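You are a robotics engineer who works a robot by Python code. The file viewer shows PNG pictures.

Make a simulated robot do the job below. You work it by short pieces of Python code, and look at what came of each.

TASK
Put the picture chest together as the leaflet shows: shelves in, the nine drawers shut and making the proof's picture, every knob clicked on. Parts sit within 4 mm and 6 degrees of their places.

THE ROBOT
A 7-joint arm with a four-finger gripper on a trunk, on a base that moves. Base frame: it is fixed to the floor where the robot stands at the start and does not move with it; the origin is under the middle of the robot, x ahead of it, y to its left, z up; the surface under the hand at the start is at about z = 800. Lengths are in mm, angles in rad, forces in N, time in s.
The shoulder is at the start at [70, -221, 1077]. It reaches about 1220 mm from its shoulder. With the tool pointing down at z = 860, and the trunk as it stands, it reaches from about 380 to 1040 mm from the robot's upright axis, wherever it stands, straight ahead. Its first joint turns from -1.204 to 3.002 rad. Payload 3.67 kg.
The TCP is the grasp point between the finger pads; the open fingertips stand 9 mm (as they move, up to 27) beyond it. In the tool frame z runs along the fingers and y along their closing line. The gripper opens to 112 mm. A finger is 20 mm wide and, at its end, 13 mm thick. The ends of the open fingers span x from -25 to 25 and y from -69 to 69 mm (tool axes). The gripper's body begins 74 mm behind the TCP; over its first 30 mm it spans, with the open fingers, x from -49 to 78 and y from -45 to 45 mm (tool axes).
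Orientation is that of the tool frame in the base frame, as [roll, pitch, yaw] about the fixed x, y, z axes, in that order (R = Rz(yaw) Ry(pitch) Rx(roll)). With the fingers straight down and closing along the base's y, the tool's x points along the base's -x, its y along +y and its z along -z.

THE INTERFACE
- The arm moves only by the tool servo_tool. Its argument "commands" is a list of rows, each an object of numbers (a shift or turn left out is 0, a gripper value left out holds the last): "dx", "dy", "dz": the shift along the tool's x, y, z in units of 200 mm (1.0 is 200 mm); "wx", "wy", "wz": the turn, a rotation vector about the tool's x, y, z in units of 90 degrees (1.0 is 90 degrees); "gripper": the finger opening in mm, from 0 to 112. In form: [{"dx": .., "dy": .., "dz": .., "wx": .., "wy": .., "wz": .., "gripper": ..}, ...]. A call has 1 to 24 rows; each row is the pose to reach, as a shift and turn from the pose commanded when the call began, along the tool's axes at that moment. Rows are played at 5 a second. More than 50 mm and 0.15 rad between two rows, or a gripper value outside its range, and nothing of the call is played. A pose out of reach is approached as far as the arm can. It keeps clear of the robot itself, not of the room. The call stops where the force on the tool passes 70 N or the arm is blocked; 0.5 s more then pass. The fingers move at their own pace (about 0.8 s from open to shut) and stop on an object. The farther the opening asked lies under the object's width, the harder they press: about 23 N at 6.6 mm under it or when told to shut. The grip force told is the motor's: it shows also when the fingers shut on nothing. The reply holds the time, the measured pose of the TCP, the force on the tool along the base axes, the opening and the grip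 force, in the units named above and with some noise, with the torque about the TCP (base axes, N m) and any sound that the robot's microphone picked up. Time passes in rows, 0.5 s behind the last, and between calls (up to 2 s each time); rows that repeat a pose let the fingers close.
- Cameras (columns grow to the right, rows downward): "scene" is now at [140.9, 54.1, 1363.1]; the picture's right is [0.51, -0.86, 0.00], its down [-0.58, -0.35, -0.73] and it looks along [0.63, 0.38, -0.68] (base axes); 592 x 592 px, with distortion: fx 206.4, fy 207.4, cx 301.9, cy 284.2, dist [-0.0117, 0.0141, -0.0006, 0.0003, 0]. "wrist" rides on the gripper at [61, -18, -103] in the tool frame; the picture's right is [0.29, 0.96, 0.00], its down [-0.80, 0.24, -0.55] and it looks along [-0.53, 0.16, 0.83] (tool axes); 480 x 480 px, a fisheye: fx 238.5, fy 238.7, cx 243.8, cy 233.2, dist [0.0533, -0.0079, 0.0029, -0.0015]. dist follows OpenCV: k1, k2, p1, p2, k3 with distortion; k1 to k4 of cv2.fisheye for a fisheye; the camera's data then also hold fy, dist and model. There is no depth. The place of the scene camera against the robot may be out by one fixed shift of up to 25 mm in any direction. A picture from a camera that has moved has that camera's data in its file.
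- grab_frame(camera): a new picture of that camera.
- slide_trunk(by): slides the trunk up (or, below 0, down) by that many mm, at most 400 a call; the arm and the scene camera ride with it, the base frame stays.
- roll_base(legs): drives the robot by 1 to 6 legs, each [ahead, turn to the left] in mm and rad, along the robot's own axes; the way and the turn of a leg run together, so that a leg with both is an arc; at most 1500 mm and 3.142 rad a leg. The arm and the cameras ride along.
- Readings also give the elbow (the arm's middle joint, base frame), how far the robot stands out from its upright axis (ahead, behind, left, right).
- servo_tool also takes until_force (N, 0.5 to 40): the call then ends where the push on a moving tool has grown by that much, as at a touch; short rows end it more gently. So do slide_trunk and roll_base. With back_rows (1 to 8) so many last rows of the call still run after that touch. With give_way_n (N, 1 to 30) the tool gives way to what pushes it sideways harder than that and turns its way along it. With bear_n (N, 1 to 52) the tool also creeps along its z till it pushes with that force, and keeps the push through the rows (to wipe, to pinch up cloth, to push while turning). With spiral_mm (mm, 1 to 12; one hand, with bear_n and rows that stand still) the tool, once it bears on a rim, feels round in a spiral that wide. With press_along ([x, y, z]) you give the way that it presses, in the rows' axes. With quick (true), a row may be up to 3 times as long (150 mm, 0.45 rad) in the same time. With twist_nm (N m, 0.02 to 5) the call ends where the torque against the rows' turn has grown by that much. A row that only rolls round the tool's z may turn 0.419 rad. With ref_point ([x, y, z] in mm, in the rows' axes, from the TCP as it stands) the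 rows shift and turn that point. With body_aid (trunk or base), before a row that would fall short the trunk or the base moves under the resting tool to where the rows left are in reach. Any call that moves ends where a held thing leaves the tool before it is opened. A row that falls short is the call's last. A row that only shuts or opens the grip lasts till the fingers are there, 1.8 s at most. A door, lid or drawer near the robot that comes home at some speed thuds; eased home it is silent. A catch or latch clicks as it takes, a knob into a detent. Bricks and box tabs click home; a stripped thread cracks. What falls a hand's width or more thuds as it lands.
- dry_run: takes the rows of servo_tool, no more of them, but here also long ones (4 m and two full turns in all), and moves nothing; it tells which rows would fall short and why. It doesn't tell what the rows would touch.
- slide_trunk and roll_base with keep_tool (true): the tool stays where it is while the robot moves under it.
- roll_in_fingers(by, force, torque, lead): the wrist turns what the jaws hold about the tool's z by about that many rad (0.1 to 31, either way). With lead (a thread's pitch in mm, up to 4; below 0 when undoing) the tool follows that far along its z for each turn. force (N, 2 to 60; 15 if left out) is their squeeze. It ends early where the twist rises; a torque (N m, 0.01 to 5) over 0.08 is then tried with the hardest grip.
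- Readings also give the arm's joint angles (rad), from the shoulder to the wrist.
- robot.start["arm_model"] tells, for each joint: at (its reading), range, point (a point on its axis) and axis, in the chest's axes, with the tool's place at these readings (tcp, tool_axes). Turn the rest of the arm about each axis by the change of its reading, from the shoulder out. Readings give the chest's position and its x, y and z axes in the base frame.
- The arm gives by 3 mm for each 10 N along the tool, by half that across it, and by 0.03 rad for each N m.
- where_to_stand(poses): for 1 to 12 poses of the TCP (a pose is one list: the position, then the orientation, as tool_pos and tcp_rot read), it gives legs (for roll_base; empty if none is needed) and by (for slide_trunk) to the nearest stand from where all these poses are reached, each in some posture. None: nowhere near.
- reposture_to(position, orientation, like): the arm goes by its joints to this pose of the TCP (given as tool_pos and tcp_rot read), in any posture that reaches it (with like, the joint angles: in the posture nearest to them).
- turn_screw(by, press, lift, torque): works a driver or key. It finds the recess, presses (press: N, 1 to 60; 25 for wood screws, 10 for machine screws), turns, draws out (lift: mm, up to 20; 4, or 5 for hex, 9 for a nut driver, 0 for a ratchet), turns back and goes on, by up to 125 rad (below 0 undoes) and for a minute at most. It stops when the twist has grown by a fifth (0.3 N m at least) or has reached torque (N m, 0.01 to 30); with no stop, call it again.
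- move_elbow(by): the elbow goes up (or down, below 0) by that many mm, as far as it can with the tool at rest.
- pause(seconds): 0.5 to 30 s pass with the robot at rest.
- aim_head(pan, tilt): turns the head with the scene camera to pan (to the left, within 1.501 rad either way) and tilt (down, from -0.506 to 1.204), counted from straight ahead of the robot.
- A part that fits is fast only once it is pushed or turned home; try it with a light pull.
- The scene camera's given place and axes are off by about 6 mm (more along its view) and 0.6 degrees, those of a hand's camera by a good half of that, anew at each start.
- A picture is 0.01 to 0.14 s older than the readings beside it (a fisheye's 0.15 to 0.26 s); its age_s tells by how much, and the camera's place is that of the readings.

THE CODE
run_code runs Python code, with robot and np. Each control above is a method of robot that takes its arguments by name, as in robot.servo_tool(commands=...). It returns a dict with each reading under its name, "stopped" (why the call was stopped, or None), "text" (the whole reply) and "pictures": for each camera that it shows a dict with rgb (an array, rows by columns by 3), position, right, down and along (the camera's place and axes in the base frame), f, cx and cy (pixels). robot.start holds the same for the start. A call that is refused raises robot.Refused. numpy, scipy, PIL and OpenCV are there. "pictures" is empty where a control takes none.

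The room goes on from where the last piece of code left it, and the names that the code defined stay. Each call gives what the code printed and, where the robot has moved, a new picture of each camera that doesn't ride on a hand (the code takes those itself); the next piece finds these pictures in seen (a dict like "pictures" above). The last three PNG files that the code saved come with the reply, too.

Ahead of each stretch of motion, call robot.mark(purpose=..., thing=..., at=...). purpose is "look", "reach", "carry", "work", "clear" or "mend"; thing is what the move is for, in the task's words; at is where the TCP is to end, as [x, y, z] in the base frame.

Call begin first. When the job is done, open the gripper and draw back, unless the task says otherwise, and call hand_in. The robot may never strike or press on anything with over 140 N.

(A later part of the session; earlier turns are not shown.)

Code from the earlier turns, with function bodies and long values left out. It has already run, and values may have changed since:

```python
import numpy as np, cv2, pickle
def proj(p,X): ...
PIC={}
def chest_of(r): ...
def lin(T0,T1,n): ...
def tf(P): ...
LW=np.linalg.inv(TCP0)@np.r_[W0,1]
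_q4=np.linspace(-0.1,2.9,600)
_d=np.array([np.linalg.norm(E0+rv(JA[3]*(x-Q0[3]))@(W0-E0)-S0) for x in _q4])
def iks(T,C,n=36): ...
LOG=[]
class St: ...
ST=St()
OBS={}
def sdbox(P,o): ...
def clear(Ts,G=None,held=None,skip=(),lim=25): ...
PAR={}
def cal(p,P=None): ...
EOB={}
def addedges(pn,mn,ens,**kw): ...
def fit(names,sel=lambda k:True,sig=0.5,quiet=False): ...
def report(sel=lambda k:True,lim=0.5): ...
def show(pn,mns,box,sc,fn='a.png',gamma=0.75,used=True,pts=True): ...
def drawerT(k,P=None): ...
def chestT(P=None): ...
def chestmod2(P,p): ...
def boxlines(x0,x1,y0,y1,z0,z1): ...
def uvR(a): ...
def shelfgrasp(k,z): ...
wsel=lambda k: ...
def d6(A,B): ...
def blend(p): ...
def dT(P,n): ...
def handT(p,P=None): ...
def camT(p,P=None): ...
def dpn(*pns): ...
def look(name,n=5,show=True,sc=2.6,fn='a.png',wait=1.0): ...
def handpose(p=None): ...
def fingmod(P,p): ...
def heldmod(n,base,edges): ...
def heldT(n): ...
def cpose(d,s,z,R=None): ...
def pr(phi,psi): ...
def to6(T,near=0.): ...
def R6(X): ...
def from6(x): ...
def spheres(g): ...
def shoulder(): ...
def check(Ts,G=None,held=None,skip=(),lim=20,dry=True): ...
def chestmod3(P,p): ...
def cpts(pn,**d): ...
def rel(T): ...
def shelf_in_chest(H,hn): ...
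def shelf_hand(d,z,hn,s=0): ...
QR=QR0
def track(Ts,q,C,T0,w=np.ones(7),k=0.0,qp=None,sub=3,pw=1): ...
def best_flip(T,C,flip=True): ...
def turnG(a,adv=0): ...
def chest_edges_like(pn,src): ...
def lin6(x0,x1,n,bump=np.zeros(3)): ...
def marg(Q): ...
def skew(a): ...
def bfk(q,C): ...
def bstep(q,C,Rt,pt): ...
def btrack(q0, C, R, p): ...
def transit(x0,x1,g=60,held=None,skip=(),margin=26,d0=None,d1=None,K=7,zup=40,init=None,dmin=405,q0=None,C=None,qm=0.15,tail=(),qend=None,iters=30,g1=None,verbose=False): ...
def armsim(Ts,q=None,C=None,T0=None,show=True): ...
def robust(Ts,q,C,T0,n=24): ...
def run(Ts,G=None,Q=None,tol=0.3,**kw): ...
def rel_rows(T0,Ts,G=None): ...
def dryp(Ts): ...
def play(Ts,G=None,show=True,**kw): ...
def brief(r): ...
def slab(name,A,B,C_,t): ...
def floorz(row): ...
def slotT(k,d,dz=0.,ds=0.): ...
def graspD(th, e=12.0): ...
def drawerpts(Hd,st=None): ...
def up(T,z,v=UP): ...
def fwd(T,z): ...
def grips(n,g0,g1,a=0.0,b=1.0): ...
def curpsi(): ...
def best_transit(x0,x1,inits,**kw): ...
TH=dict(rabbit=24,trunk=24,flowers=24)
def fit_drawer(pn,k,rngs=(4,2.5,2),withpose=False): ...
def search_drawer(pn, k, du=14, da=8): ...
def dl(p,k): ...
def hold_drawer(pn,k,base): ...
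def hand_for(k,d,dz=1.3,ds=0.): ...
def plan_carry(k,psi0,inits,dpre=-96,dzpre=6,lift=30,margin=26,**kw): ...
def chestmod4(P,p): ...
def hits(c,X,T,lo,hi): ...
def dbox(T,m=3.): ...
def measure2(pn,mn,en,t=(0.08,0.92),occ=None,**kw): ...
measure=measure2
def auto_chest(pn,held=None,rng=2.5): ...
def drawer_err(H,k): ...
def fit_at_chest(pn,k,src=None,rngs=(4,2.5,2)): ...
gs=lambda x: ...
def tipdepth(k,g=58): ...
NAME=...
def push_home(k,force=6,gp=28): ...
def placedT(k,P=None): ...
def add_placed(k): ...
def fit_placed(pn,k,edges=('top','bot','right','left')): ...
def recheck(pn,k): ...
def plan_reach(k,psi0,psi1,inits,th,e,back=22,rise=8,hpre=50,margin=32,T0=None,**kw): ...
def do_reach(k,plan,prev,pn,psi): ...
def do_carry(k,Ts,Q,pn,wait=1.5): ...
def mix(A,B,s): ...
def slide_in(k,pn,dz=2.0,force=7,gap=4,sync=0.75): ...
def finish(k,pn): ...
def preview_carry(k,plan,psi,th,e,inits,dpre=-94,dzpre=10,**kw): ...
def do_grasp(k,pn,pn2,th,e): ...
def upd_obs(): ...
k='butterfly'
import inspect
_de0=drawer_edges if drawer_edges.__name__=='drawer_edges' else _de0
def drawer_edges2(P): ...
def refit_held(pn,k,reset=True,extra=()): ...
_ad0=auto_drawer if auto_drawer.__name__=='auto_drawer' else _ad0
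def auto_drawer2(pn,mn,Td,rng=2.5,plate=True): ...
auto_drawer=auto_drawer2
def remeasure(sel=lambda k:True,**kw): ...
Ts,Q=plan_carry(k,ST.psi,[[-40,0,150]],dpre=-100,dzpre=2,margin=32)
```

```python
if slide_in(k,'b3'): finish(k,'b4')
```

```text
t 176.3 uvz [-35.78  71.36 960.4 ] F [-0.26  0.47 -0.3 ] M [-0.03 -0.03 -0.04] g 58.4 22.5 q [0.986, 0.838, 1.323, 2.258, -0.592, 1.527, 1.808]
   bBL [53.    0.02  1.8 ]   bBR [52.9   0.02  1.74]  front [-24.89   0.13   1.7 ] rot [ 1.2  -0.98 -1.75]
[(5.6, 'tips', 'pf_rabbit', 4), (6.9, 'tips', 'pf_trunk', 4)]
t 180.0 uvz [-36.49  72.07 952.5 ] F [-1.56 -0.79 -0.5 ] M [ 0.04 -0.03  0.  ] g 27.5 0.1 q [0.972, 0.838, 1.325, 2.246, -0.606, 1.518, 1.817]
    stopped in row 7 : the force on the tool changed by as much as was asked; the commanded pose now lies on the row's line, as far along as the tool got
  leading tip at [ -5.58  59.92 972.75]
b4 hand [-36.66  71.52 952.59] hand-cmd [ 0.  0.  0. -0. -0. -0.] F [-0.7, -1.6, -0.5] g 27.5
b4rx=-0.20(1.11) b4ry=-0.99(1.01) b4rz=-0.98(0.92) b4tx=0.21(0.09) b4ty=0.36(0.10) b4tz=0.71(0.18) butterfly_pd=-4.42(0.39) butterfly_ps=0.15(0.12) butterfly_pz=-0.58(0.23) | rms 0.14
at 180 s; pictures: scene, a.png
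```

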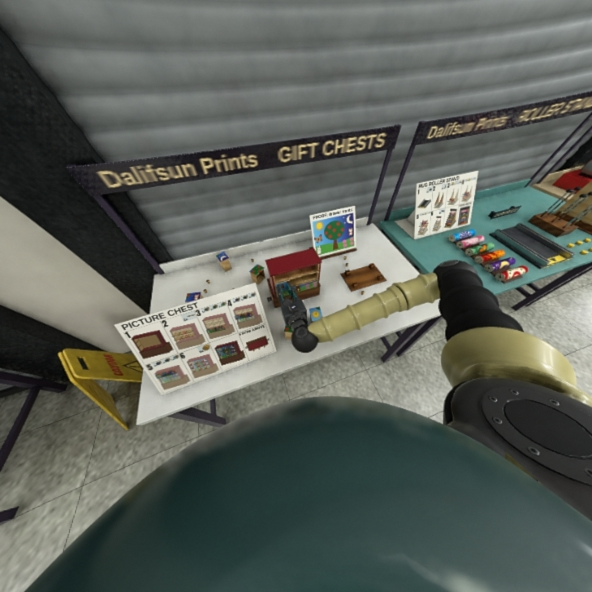

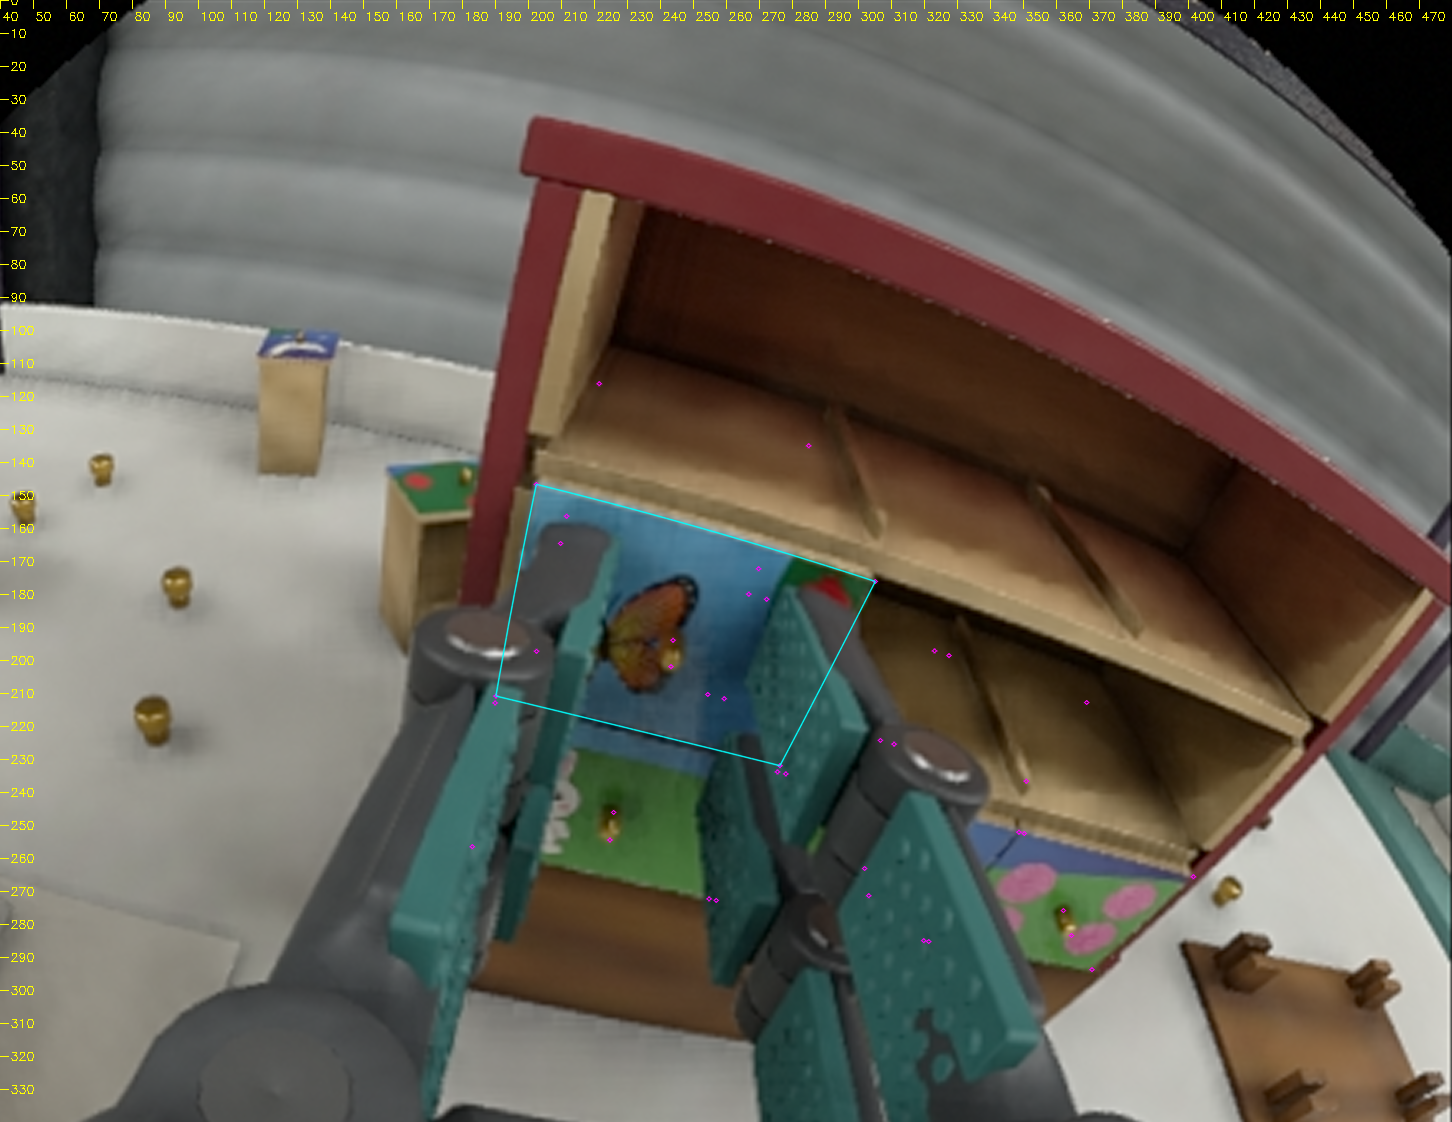

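```python
k='mid';TH[k]=4
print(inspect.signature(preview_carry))
plans={}
for ps in(90-PAR['mid_a'],450-PAR['mid_a']):
    print('== psi',ps)
    plans[round(ps)]=plan_reach(k,np.pi,np.radians(ps),[[-40,0,120],[-80,40,160]],TH[k],12)
```

```text
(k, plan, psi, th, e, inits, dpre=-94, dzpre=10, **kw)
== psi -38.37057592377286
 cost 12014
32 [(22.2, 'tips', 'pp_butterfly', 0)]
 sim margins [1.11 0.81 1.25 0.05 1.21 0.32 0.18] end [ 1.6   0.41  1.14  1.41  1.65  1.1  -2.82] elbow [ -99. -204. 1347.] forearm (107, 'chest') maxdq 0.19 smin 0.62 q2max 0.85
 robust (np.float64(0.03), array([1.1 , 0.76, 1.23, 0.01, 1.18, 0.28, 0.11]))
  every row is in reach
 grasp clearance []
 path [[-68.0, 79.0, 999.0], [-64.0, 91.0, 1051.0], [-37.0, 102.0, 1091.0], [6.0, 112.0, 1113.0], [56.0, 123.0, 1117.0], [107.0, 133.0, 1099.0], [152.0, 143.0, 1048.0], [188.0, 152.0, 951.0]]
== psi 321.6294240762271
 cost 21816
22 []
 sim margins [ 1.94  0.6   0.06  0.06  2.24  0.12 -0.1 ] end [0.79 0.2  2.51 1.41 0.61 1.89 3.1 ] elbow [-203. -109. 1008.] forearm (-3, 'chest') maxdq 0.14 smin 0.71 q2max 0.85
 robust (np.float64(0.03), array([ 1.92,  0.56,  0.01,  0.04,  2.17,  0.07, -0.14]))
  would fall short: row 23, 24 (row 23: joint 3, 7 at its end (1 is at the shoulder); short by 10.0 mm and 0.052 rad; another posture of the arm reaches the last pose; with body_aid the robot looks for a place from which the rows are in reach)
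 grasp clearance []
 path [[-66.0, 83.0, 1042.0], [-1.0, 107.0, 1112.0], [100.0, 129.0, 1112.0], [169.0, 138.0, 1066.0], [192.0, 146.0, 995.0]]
at 180 s; pictures: scene
```

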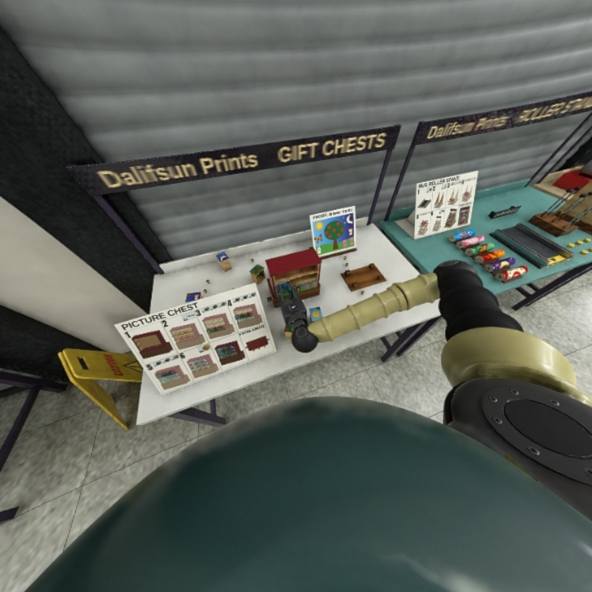

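```python
ps=90-PAR['mid_a'];plan=plans[-38]
do_reach(k,plan,NAME['butterfly'],'m1',np.radians(ps))
print([round(PAR[k+s],1) for s in('_u','_v','_a')])
```

```text
t 188.2 uvz [189.04 152.61 939.1 ] F [ 0.65  0.63 -0.5 ] M [-0.    0.01  0.  ] g 83.4 0.0 q [1.611, 0.408, 1.129, 1.415, 1.655, 1.091, -2.817]
m1 hand [188.15 152.74 939.66] hand-cmd [-1.78  0.22  0.75 -2.36 -2.44 -0.31] F [-0.4, -0.2, 0.4] g 83.4
search mid (np.float64(0.0), np.float64(1.5), np.float64(0.0))
mid_u=190.65(0.09) mid_v=153.13(0.10) mid_a=128.17(0.32) | rms 0.07
  shift [ 0.1  -1.38 -0.2 ]
[190.7, 153.1, 128.2]
at 189 s; pictures: scene, a.png
```

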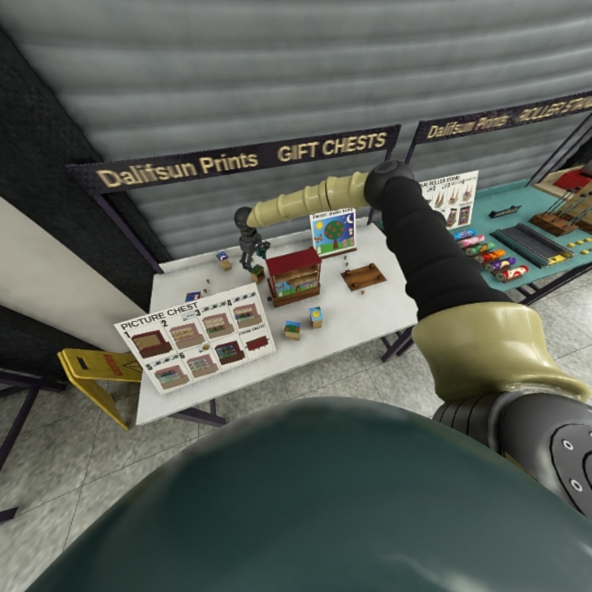

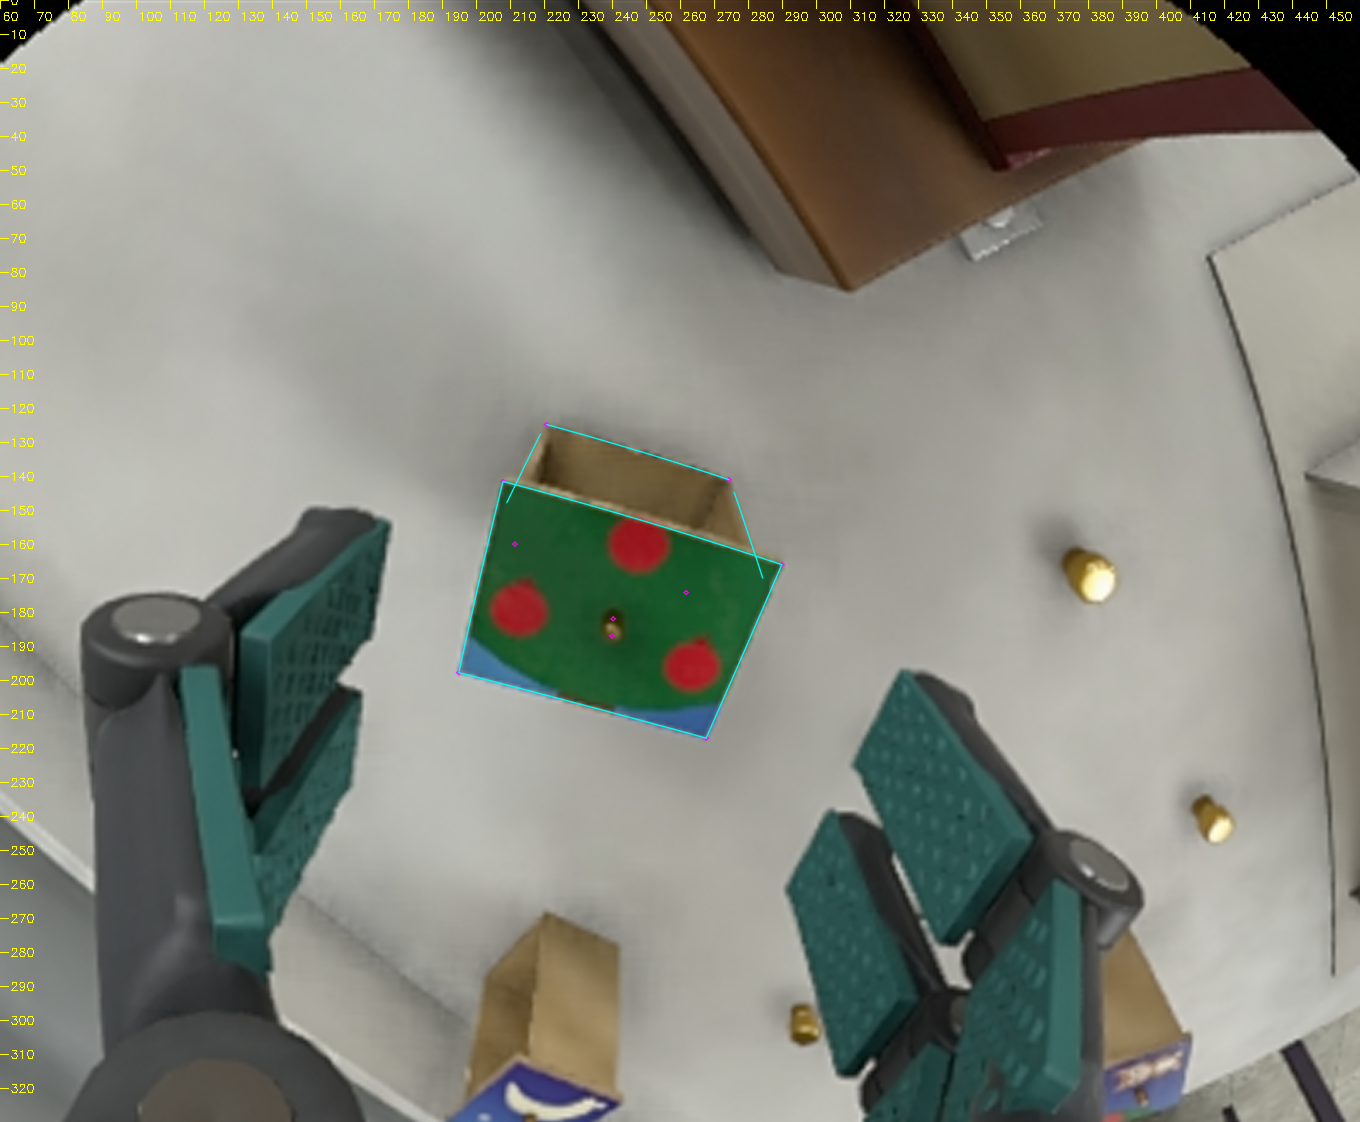

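```python
ok=do_grasp(k,'m1','m2',TH[k],12);print(ok)
if ok:
    refit_held('m2',k);show('m2',['h_'+k],(130,60,380,320),3.5,'a.png',pts=False)
    Ts,Q=plan_carry(k,ST.psi,[[-20,0,150],[-60,-30,170]],dpre=-100,dzpre=2,margin=32)
```

```text
t 191.1 uvz [190.5  153.74 888.6 ] F [0.79 0.64 0.9 ] M [-0.01  0.01  0.  ] g 58.2 21.6 q [1.553, 0.386, 1.108, 1.365, 1.632, 1.045, -2.827]
m2 hand [190.28 153.33 888.41] hand-cmd [ 0.25  0.68 -0.5  -2.01  0.95  4.44] F [0.2, 1.0, 0.9] g 58.2
h_midrx=-2.45(1.96) h_midry=-5.93(4.96) h_midrz=1.17(4.57) h_midtx=-0.36(0.19) h_midty=0.04(0.14) h_midtz=0.03(0.25) | rms 0.10
True
h_midrx=-2.44(1.96) h_midry=-5.91(4.96) h_midrz=1.21(4.57) h_midtx=-0.36(0.19) h_midty=0.04(0.14) h_midtz=0.02(0.25) | rms 0.10
    ('m2', 'h_mid', 'top_b') 38 mean -0.01 sd 0.50
 cost 15362
36 [(19.0, 'held', 'pf_butterfly', 32), (20.6, 'held', 'pf_rabbit', 32), (20.7, 'held', 'pf_trunk', 32), (20.8, 'held', 'chest', 32), (21.7, 'held', 'pf_flowers', 32)]
 sim margins [1.14 0.79 1.31 0.05 1.23 0.15 0.18] end [ 0.88  0.99  1.26  2.35 -0.87  1.55  1.86] elbow [-349. -445. 1137.] forearm (66, 'chest') maxdq 0.20 smin 0.59 q2max 0.99
 robust (np.float64(0.03), array([1.12, 0.77, 1.26, 0.01, 1.21, 0.09, 0.16]))
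  every row is in reach
 path [[185.0, 151.0, 957.0], [148.0, 141.0, 1056.0], [105.0, 133.0, 1104.0], [55.0, 124.0, 1126.0], [-4.0, 117.0, 1127.0], [-67.0, 108.0, 1111.0], [-115.0, 88.0, 1078.0], [-131.0, 52.0, 1027.0], [-113.0, 13.0, 964.0]]
at 191 s; pictures: scene, a.png
```

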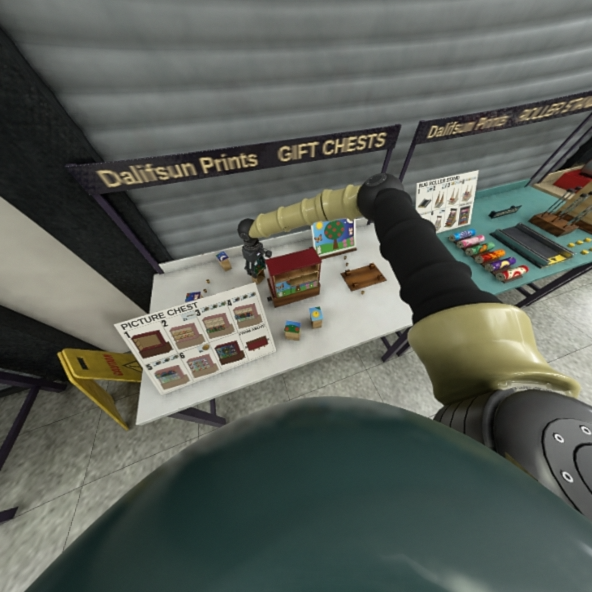

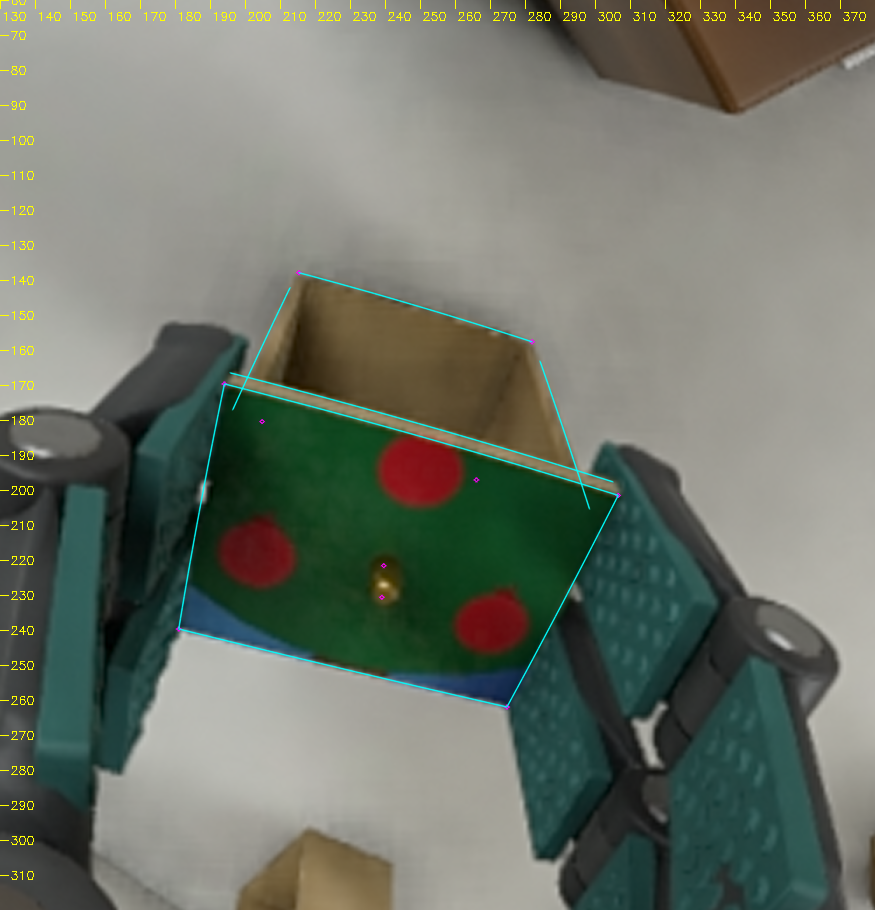

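```python
do_carry(k,Ts,Q,'m3')
```

```text
t 199.2 uvz [-110.14    9.92  959.3 ] F [-0.19  0.55 -0.5 ] M [ 0.01  0.02 -0.01] g 58.2 22.0 q [0.873, 0.993, 1.271, 2.347, -0.864, 1.534, 1.85]
m3 hand [-110.24    9.92  959.29] hand-cmd [ 1.06 -0.42  0.55 -6.35  5.59  2.59] F [0.0, 0.9, 0.1] g 58.2
m3rx=-0.19(1.12) m3ry=-1.12(1.02) m3rz=-1.11(0.83) m3tx=-1.14(0.14) m3ty=-0.43(0.18) m3tz=0.23(0.15) h_midrx=-1.97(1.38) h_midry=-2.16(4.22) h_midrz=-0.58(3.48) h_midtx=-0.30(0.17) h_midty=0.20(0.10) h_midtz=0.32(0.18) | rms 0.13
    ('m3', 'p_rabbit', 'left') 7 mean -1.10 sd 0.10
   bBL [-21.58   0.32   0.83]   bBR [-21.24   0.32   1.14]  front [-99.1   -0.04   1.48] rot [-5.64  6.3   6.21]
  fitted hand - cmd [ 1.2   0.01 -0.61 -7.48  6.69  2.47]
at 201 s; pictures: scene, a.png
```

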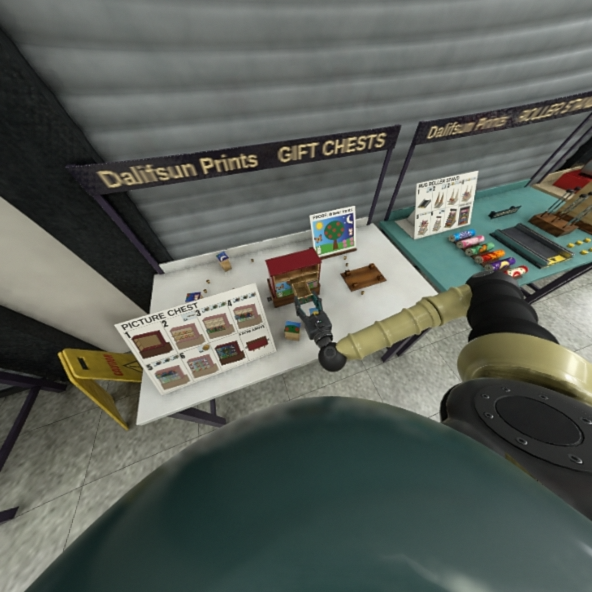

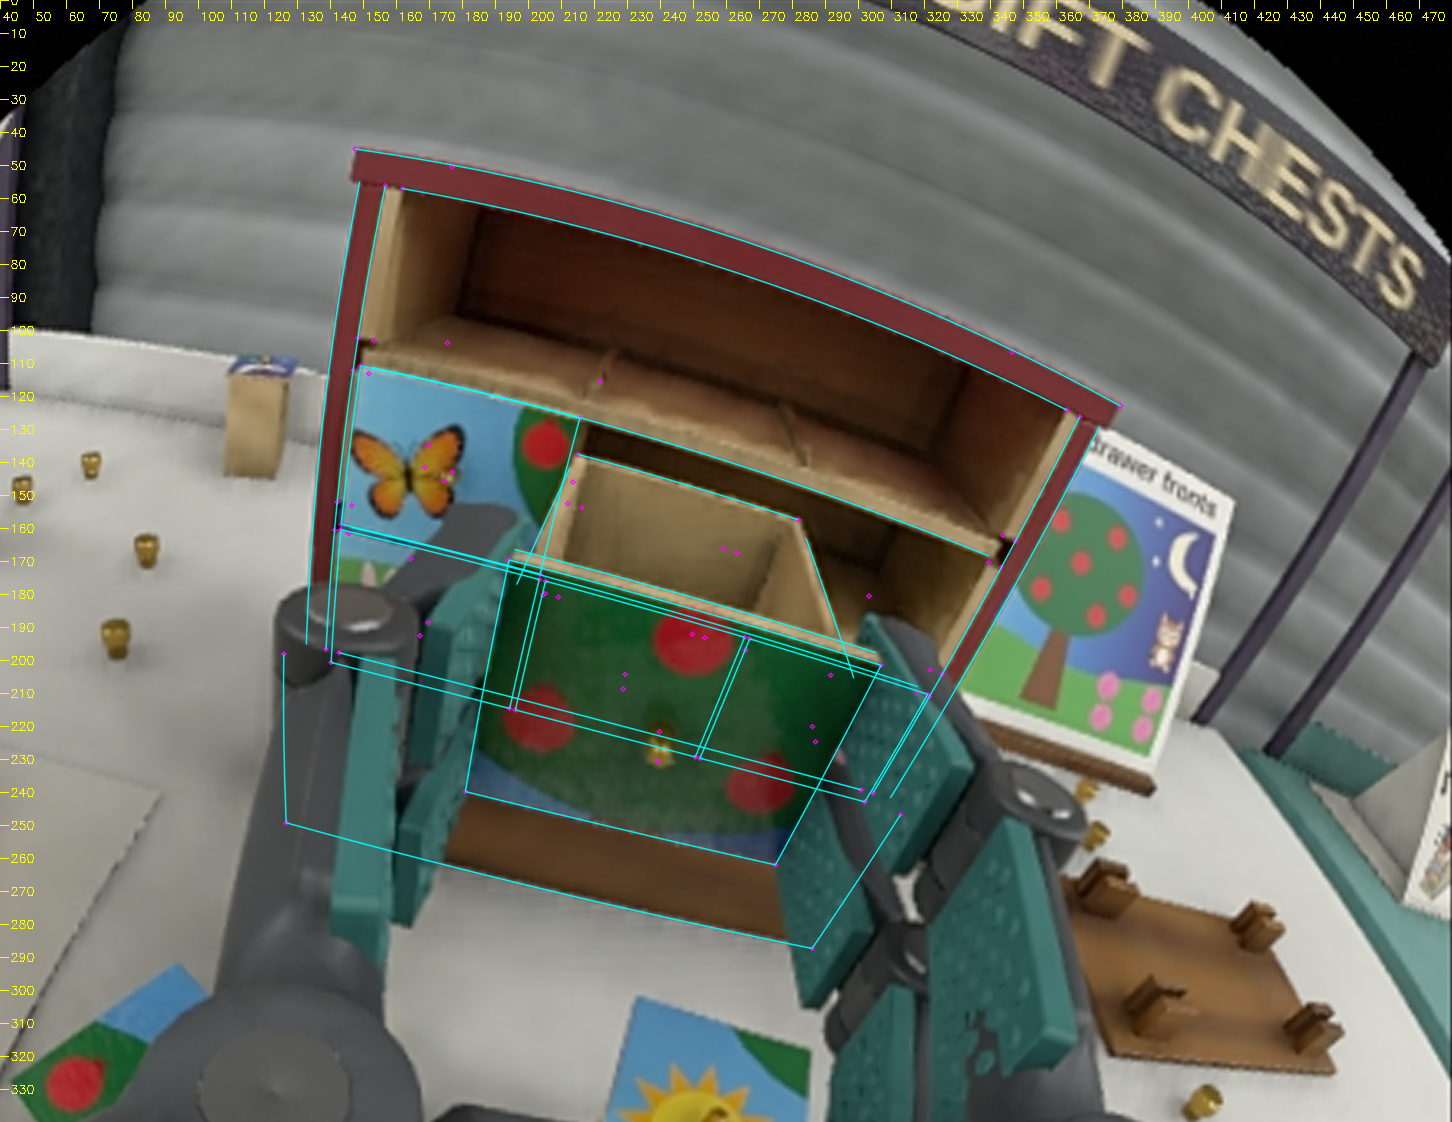

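```python
if slide_in(k,'m3'): finish(k,'m4')
```

```text
t 204.2 uvz [-34.05  10.57 959.4 ] F [ 0.67 -0.29 -0.3 ] M [0.02 0.07 0.03] g 58.2 22.2 q [0.944, 0.96, 1.328, 2.241, -0.761, 1.445, 1.88]
   bBL [54.58 -0.71  3.12]   bBR [54.48 -0.71  3.04]  front [-23.39  -0.61   2.74] rot [ 1.31 -4.41 -1.68]
[(1.2, 'tips', 'pf_trunk', 4), (4.0, 'tips', 'pf_flowers', 4), (4.3, 'tips', 'pf_butterfly', 4), (4.4, 'tips', 'pf_rabbit', 4), (9.8, 'tips', 'pp_butterfly', 0)]
t 208.1 uvz [-33.23  12.36 951.4 ] F [-1.87  0.25  0.  ] M [ 0.01 -0.03 -0.04] g 27.7 0.1 q [0.942, 0.951, 1.316, 2.222, -0.77, 1.447, 1.897]
    stopped in row 7 : the force on the tool changed by as much as was asked; the commanded pose now lies on the row's line, as far along as the tool got
  leading tip at [ -5.08   0.21 974.37]
m4 hand [-33.42  11.69 951.15] hand-cmd [0. 0. 0. 0. 0. 0.] F [-1.6, -1.0, 0.0] g 27.7
m4rx=-0.46(1.16) m4ry=-0.78(0.89) m4rz=1.28(0.93) m4tx=-0.29(0.09) m4ty=-0.05(0.14) m4tz=0.73(0.10) mid_pd=-4.29(0.45) mid_ps=0.01(0.19) mid_pz=0.21(0.24) | rms 0.14
at 208 s; pictures: scene, a.png
```

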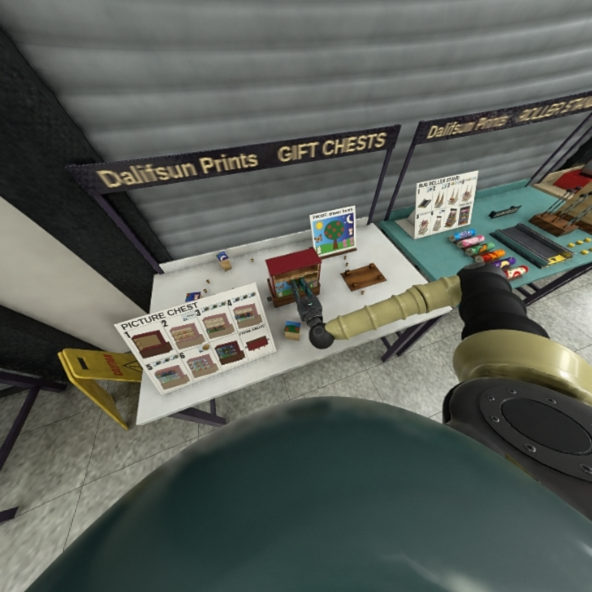

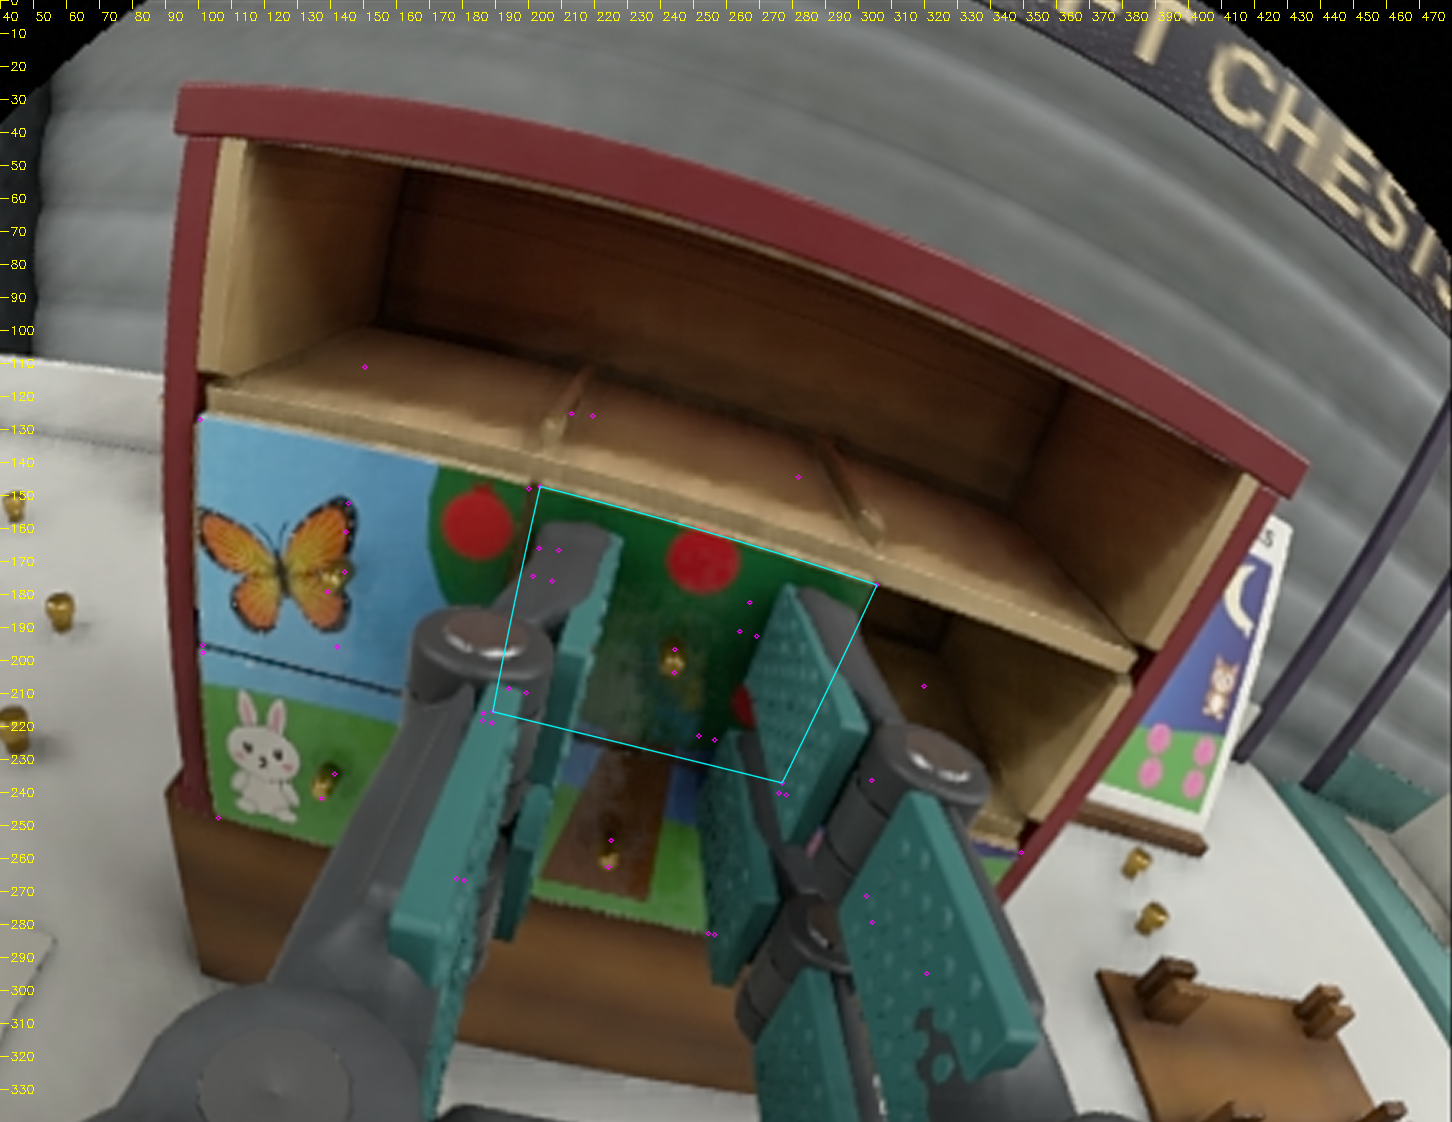

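```python
k='owl';TH[k]=10;ps=90-PAR['owl_a']
plan=plan_reach(k,np.pi,np.radians(ps),[[-20,0,140],[0,-40,200]],TH[k],12,margin=40)
preview_carry(k,plan,np.radians(ps),TH[k],12,[[-20,0,150],[0,-40,200]],dpre=-100,dzpre=2,margin=36)
print({n:(tf(o[0]).round(),o[2]) for n,o in OBS.items() if 'leaf' in n})
```

```text
cost 5748
18 [(23.0, 'tips', 'pp_mid', 0)]
 sim margins [1.79 0.32 0.6  0.05 1.74 0.23 1.12] end [ 1.12 -0.08  1.96  1.03  1.13  1.73  1.21] elbow [-121.   51. 1132.] forearm (15, 'leaflet') maxdq 0.22 smin 0.55 q2max 0.97
 robust (np.float64(0.04), array([1.75, 0.27, 0.57, 0.02, 1.69, 0.2 , 1.11]))
  every row is in reach
 grasp clearance []
 path [[-68.0, 55.0, 1050.0], [10.0, 149.0, 1134.0], [74.0, 269.0, 1093.0], [115.0, 398.0, 1003.0]]
Traceback (most recent call last):
  File "code104", line 3, in <module>
    preview_carry(k,plan,np.radians(ps),TH[k],12,[[-20,0,150],[0,-40,200]],dpre=-100,dzpre=2,margin=36)
    ~~~~~~~~~~~~~^^^^^^^^^^^^^^^^^^^^^^^^^^^^^^^^^^^^^^^^^^^^^^^^^^^^^^^^^^^^^^^^^^^^^^^^^^^^^^^^^^^^^^
  File "code78", line 5, in preview_carry
    tr_=best_transit(to6(Tl,psi),to6(Hf(dpre,dzpre),np.pi),inits,g=58,held=drawerpts(Hd,1),d0=UP,q0=ql,tail=[Hf(-60),Hf(-20)],s0=0.28,margin=32,skip=(k,k+'_peg'),**kw)
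TypeError: best_transit() got multiple values for keyword argument 'margin'
at 208 s; pictures: scene
```

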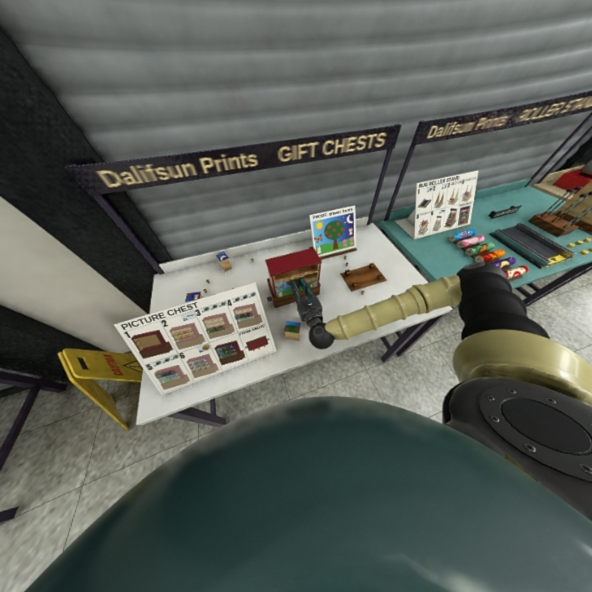

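```python
print({n:(tf(o[0]).round(),o[2]) for n,o in OBS.items() if 'leaf' in n})
def foreclear(q,C=None,r=55):
    C=chest_of(ST.r) if C is None else C
    R,p,P,A=bfk(np.atleast_2d(q),C);out=[]
    for Pi in P:
        F=np.r_[Pi[5]+np.linspace(0.1,1,14)[:,None]*(Pi[3]-Pi[5]),Pi[3]+np.linspace(0,0.8,8)[:,None]*(Pi[1]-Pi[3])]
        out.append(min((round(sdbox(F,o).min()-r),n) for n,o in OBS.items()))
    return out
C=chest_of(ST.r)
for kk,th in(('owl',10),('owl',0),('moon',0)):
    Tg=drawerT(kk)@graspD(th,12);print(kk,th,'wrist dist',np.linalg.norm((Tg@LW)[:3]-shoulder()))
    for q,m,E in sorted(iks(Tg,C,36),key=lambda x:x[0][2]):
        if m.min()>0.03 and q[5]>0 and q[1]<1.4:print('  ',q,tf(E).round(),foreclear(q))
```

```text
{'leaflet': (array([-129.,  380.,  933.]), array([214.73, 155.28,   4.  ])), 'leafprop': (array([-14., 385., 933.]), array([214.46, 137.67,   4.  ]))}
owl 10 wrist dist 919.2091267125309
   [ 1.74 -0.34  0.5   0.97  2.73  0.97  0.92] [-108.  165. 1394.] [(113, 'leafprop')]
   [ 1.69 -0.28  0.64  0.97  2.53  1.01  1.01] [ -96.  137. 1377.] [(113, 'leafprop')]
   [ 1.64 -0.22  0.79  0.97  2.34  1.06  1.08] [ -88.  111. 1354.] [(110, 'leafprop')]
   [ 1.58 -0.17  0.93  0.97  2.16  1.13  1.14] [ -82.   89. 1328.] [(106, 'leafprop')]
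   [ 1.51 -0.12  1.08  0.97  1.99  1.2   1.19] [ -80.   71. 1299.] [(99, 'leafprop')]
   [ 1.44 -0.09  1.23  0.97  1.82  1.28  1.22] [ -81.   56. 1267.] [(87, 'leafprop')]
   [ 1.36 -0.07  1.38  0.97  1.67  1.36  1.23] [ -86.   47. 1234.] [(72, 'leafprop')]
   [ 1.29 -0.06  1.53  0.97  1.51  1.45  1.23] [ -94.   43. 1200.] [(51, 'leaflet')]
   [ 1.21 -0.07  1.68  0.97  1.36  1.53  1.22] [-105.   44. 1167.] [(28, 'leaflet')]
   [ 1.13 -0.08  1.83  0.97  1.21  1.61  1.2 ] [-119.   50. 1135.] [(4, 'leaflet')]
   [ 1.06 -0.11  1.98  0.97  1.05  1.69  1.16] [-135.   62. 1107.] [(-18, 'leaflet')]
   [ 0.99 -0.14  2.13  0.97  0.89  1.76  1.12] [-153.   78. 1081.] [(-34, 'leaflet')]
   [ 0.92 -0.19  2.27  0.97  0.73  1.82  1.06] [-173.   98. 1060.] [(-45, 'leaflet')]
   [ 0.87 -0.24  2.42  0.97  0.56  1.87  0.99] [-192.  121. 1044.] [(-52, 'leaflet')]
owl 0 wrist dist 890.127104575813
   [ 1.81 -0.36  0.49  1.1   2.58  0.79  1.09] [-117.  175. 1427.] [(93, 'leafprop')]
   [ 1.76 -0.29  0.62  1.1   2.36  0.85  1.19] [-101.  143. 1408.] [(93, 'leafprop')]
   [ 1.7  -0.22  0.76  1.1   2.16  0.92  1.27] [ -89.  113. 1384.] [(93, 'leafprop')]
   [ 1.63 -0.16  0.9   1.1   1.98  1.01  1.32] [ -81.   86. 1355.] [(91, 'leafprop')]
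   [ 1.56 -0.11  1.04  1.1   1.82  1.09  1.36] [ -77.   64. 1322.] [(87, 'leafprop')]
   [ 1.48 -0.07  1.18  1.1   1.67  1.19  1.38] [ -77.   46. 1287.] [(81, 'leafprop')]
   [ 1.4  -0.05  1.33  1.1   1.52  1.28  1.38] [ -81.   33. 1249.] [(70, 'leafprop')]
   [ 1.31 -0.03  1.47  1.1   1.38  1.38  1.37] [ -89.   26. 1210.] [(52, 'leafprop')]
   [ 1.22 -0.03  1.62  1.1   1.23  1.47  1.34] [-101.   25. 1171.] [(29, 'leaflet')]
   [ 1.14 -0.04  1.77  1.1   1.09  1.56  1.31] [-117.   30. 1135.] [(3, 'leaflet')]
   [ 1.05 -0.06  1.92  1.1   0.94  1.64  1.25] [-135.   41. 1101.] [(-21, 'leaflet')]
   [ 0.97 -0.1   2.06  1.1   0.79  1.71  1.19] [-156.   57. 1070.] [(-37, 'leaflet')]
   [ 0.9  -0.15  2.2   1.1   0.63  1.77  1.12] [-178.   78. 1044.] [(-51, 'leaflet')]
   [ 0.83 -0.2   2.34  1.1   0.46  1.82  1.04] [-202.  103. 1024.] [(-55, 'leaflet')]
   [ 0.77 -0.27  2.48  1.1   0.29  1.85  0.95] [-226.  132. 1010.] [(-57, 'leaflet')]
moon 0 wrist dist 1008.2492638258589
at 208 s; pictures: none, as the robot has not moved
```

```python
To=up(up(ST.cmd,-22,chestT()[:3,0]),8)
print('max reach',_d.max(),'dist at q4=2.51',np.interp(2.51,_q4,_d),'at .3',np.interp(.3,_q4,_d))
for q,m,E in sorted(iks(To,C,36),key=lambda x:x[2][2]):
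    if m.min()>0.03 and q[5]>0 and q[1]<2.2:
        Q=armsim(plan[1],q,T0=To,show=False)
        print('  ',q,tf(E).round(),'smin %.2f'%smin(q[None],C)[0],'->',Q[-1],'margin',np.minimum(Q-QR[:,0],QR[:,1]-Q).min(0).min().round(2),foreclear(Q[-1]))
```

```text
max reach 1002.7051451666227 dist at q4=2.51 382.0082651637198 at .3 999.7487483298748
   [-0.07  0.72  2.49  2.27 -0.88  0.92  1.35] [-586. -356.  939.] smin 0.53 -> [ 0.79 -0.4   2.75  1.03  0.16  2.02  0.81] margin -0.18 [(-33, 'leaflet')]
   [ 0.07  0.83  2.3   2.27 -0.88  1.04  1.48] [-534. -396.  979.] smin 0.58 -> [ 0.83 -0.34  2.63  1.03  0.31  2.    0.89] margin -0.09 [(-35, 'leaflet')]
   [ 0.27  0.92  2.07  2.27 -0.87  1.17  1.59] [-479. -424. 1022.] smin 0.64 -> [ 0.87 -0.27  2.49  1.03  0.5   1.97  0.98] margin -0.05 [(-29, 'leaflet')]
   [ 0.51  0.97  1.78  2.27 -0.85  1.29  1.7 ] [-421. -439. 1069.] smin 0.69 -> [ 0.95 -0.19  2.3   1.03  0.74  1.9   1.08] margin 0.03 [(-23, 'leaflet')]
   [ 0.79  0.98  1.47  2.27 -0.81  1.42  1.82] [-363. -441. 1118.] smin 0.75 -> [ 1.05 -0.11  2.08  1.03  1.    1.79  1.18] margin 0.05 [(-3, 'leaflet')]
   [ 1.04  0.94  1.17  2.27 -0.76  1.53  1.93] [-306. -429. 1167.] smin 0.77 -> [ 1.16 -0.07  1.87  1.03  1.22  1.68  1.23] margin 0.05 [(31, 'leaflet')]
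   [ 1.26  0.87  0.92  2.27 -0.7   1.64  2.05] [-252. -405. 1215.] smin 0.77 -> [ 1.26 -0.05  1.69  1.03  1.4   1.57  1.26] margin 0.05 [(62, 'leaflet')]
   [ 1.42  0.76  0.72  2.27 -0.62  1.74  2.18] [-202. -369. 1260.] smin 0.76 -> [ 1.34 -0.04  1.54  1.03  1.55  1.49  1.27] margin 0.05 [(86, 'leaflet')]
   [ 1.54  0.64  0.55  2.27 -0.53  1.83  2.32] [-159. -322. 1302.] smin 0.76 -> [ 1.41 -0.05  1.42  1.03  1.67  1.42  1.27] margin 0.05 [(105, 'leafprop')]
   [ 1.62  0.51  0.42  2.27 -0.42  1.9   2.48] [-124. -265. 1338.] smin 0.76 -> [ 1.47 -0.06  1.31  1.03  1.79  1.35  1.25] margin 0.05 [(118, 'leafprop')]
   [ 1.68  0.36  0.31  2.27 -0.3   1.96  2.64] [ -97. -201. 1367.] smin 0.77 -> [ 1.53 -0.08  1.19  1.03  1.91  1.28  1.24] margin 0.03 [(127, 'leafprop')]
at 208 s; pictures: none, as the robot has not moved
```

```python
Tc=lin(ST.cmd,To,2)
robot.mark(purpose='clear',thing=NAME['mid'],at=To[:3,3].tolist());play(Tc,show=False)
robot.mark(purpose='reach',thing=NAME[k],at=To[:3,3].tolist())
r=robot.move_elbow(by=120);ST.r=r;LOG.append(r);brief(r);print(tf(r['elbow']))
ST.cmd=handpose();print(d6(To,ST.cmd))
plan=plan_reach(k,np.pi,np.radians(ps),[[-20,0,140],[0,-40,200]],TH[k],12,margin=40,back=0,rise=0)
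Tg=drawerT(k)@graspD(TH[k],12)
print('grasp',foreclear(armsim([up(Tg,25),Tg],plan[3][-1],T0=plan[1][-1])[-1]))
preview_carry(k,plan,np.radians(ps),TH[k],12,[[-20,0,150],[0,-40,200]],dpre=-100,dzpre=2)
```

```text
t 211.0 uvz [-54.2   11.76 957.8 ] F [-0.35 -0.1   1.  ] M [-0.01 -0.02  0.  ] g 27.7 0.1 q [1.415, 0.77, 0.724, 2.271, -0.627, 1.733, 2.176]
[-206.41 -372.08 1259.3 ]
[-0.18  0.1  -0.94  0.83 -0.51  1.64]
 cost 5806
18 [(21.9, 'tips', 'pp_mid', 0)]
 sim margins [1.37 0.36 0.92 0.05 1.41 0.15 0.82] end [ 1.29 -0.05  1.64  1.02  1.45  1.55  1.26] elbow [ -92.   33. 1203.] forearm (70, 'leaflet') maxdq 0.22 smin 0.56 q2max 0.77
 robust (np.float64(0.04), array([1.33, 0.31, 0.88, 0.02, 1.37, 0.11, 0.81]))
  every row is in reach
 grasp clearance []
 path [[-67.0, 57.0, 1048.0], [-5.0, 154.0, 1141.0], [59.0, 280.0, 1095.0], [108.0, 400.0, 1001.0]]
 sim margins [1.68 0.34 0.92 0.93 1.41 0.46 1.74] end [ 1.24 -0.06  1.62  0.97  1.42  1.5   1.23] elbow [-101.   43. 1180.] forearm (38, 'leaflet') maxdq 0.03 smin 0.52 q2max -0.05
grasp [(38, 'leaflet')]
 cost 8465
 carry 22
 sim margins [1.51 0.35 0.93 0.05 1.42 0.15 0.89] end [ 1.38  1.    0.72  2.39 -0.69  1.6   2.11] elbow [-293. -452. 1263.] forearm (57, 'leaflet') maxdq 0.22 smin 0.54 q2max 1.00
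at 211 s; pictures: scene
```

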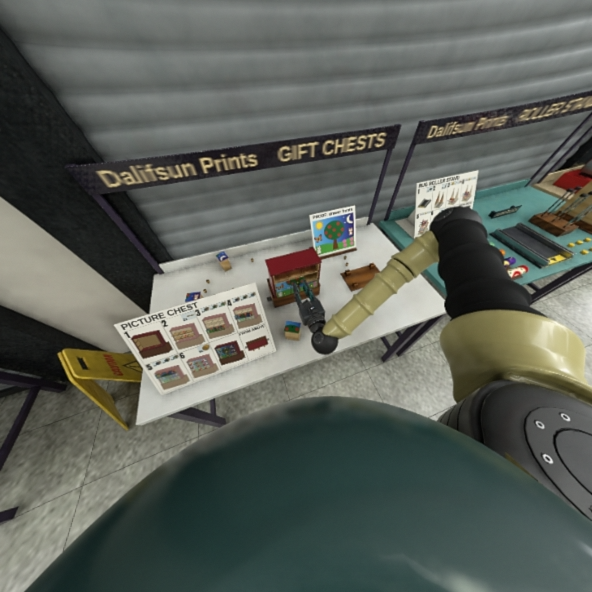

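```python
wq=np.zeros(7);wq[2]=200;qt=np.zeros(7);qt[2]=1.35
plan=plan_reach(k,np.pi,np.radians(ps),[[-20,0,140],[0,-40,200]],TH[k],12,margin=40,back=0,rise=0,qend=(qt,wq))
print('grasp',foreclear(armsim([up(Tg,25),Tg],plan[3][-1],T0=plan[1][-1])[-1]))
print([np.degrees(to6(t,np.pi)[3:]).round().tolist() for t in plan[1][::2]])
print(clear(plan[1],plan[2],lim=50))
```

```text
cost 6171
18 [(23.1, 'tips', 'pp_mid', 0)]
 sim margins [1.29 0.35 1.13 0.05 1.2  0.22 0.82] end [ 1.4  -0.05  1.43  1.02  1.66  1.42  1.27] elbow [ -80.   35. 1253.] forearm (103, 'leaflet') maxdq 0.22 smin 0.55 q2max 0.77
 robust (np.float64(0.04), array([1.25, 0.31, 1.09, 0.02, 1.16, 0.19, 0.81]))
  every row is in reach
 grasp clearance []
 path [[-68.0, 55.0, 1050.0], [18.0, 144.0, 1128.0], [79.0, 258.0, 1085.0], [114.0, 391.0, 998.0]]
 sim margins [1.57 0.33 1.13 0.93 1.2  0.58 1.74] end [ 1.35 -0.07  1.41  0.97  1.64  1.38  1.23] elbow [ -88.   46. 1226.] forearm (67, 'leafprop') maxdq 0.03 smin 0.52 q2max -0.05
grasp [(67, 'leafprop')]
[[55.0, -66.0, 180.0], [53.0, -64.0, 182.0], [48.0, -58.0, 184.0], [41.0, -45.0, 186.0], [32.0, -33.0, 186.0], [23.0, -21.0, 187.0], [13.0, -10.0, 188.0], [3.0, 1.0, 190.0], [-4.0, 8.0, 191.0]]
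[(23.1, 'tips', 'pp_mid', 0), (30.0, 'tips', 'pp_butterfly', 0), (31.1, 'tips', 'pf_butterfly', 0), (31.3, 'tips', 'pf_mid', 0), (31.4, 'tips', 'chest', 0), (38.0, 'tips', 'pf_trunk', 0), (38.2, 'tips', 'pf_rabbit', 0), (40.5, 'tips', 'pf_flowers', 0), (40.9, 'tips', 'owl', 17), (41.8, 'links', 'leaflet', 4), (44.2, 'tips', 'pp_trunk', 0), (44.6, 'links', 'leafprop', 4), (47.9, 'tips', 'leaflet', 5), (48.0, 'body', 'sun_peg', 0), (48.2, 'tips', 'leafprop', 5), (48.5, 'tips', 'pp_rabbit', 0), (49.4, 'body', 'topmid_peg', 0)]
at 211 s; pictures: scene
```

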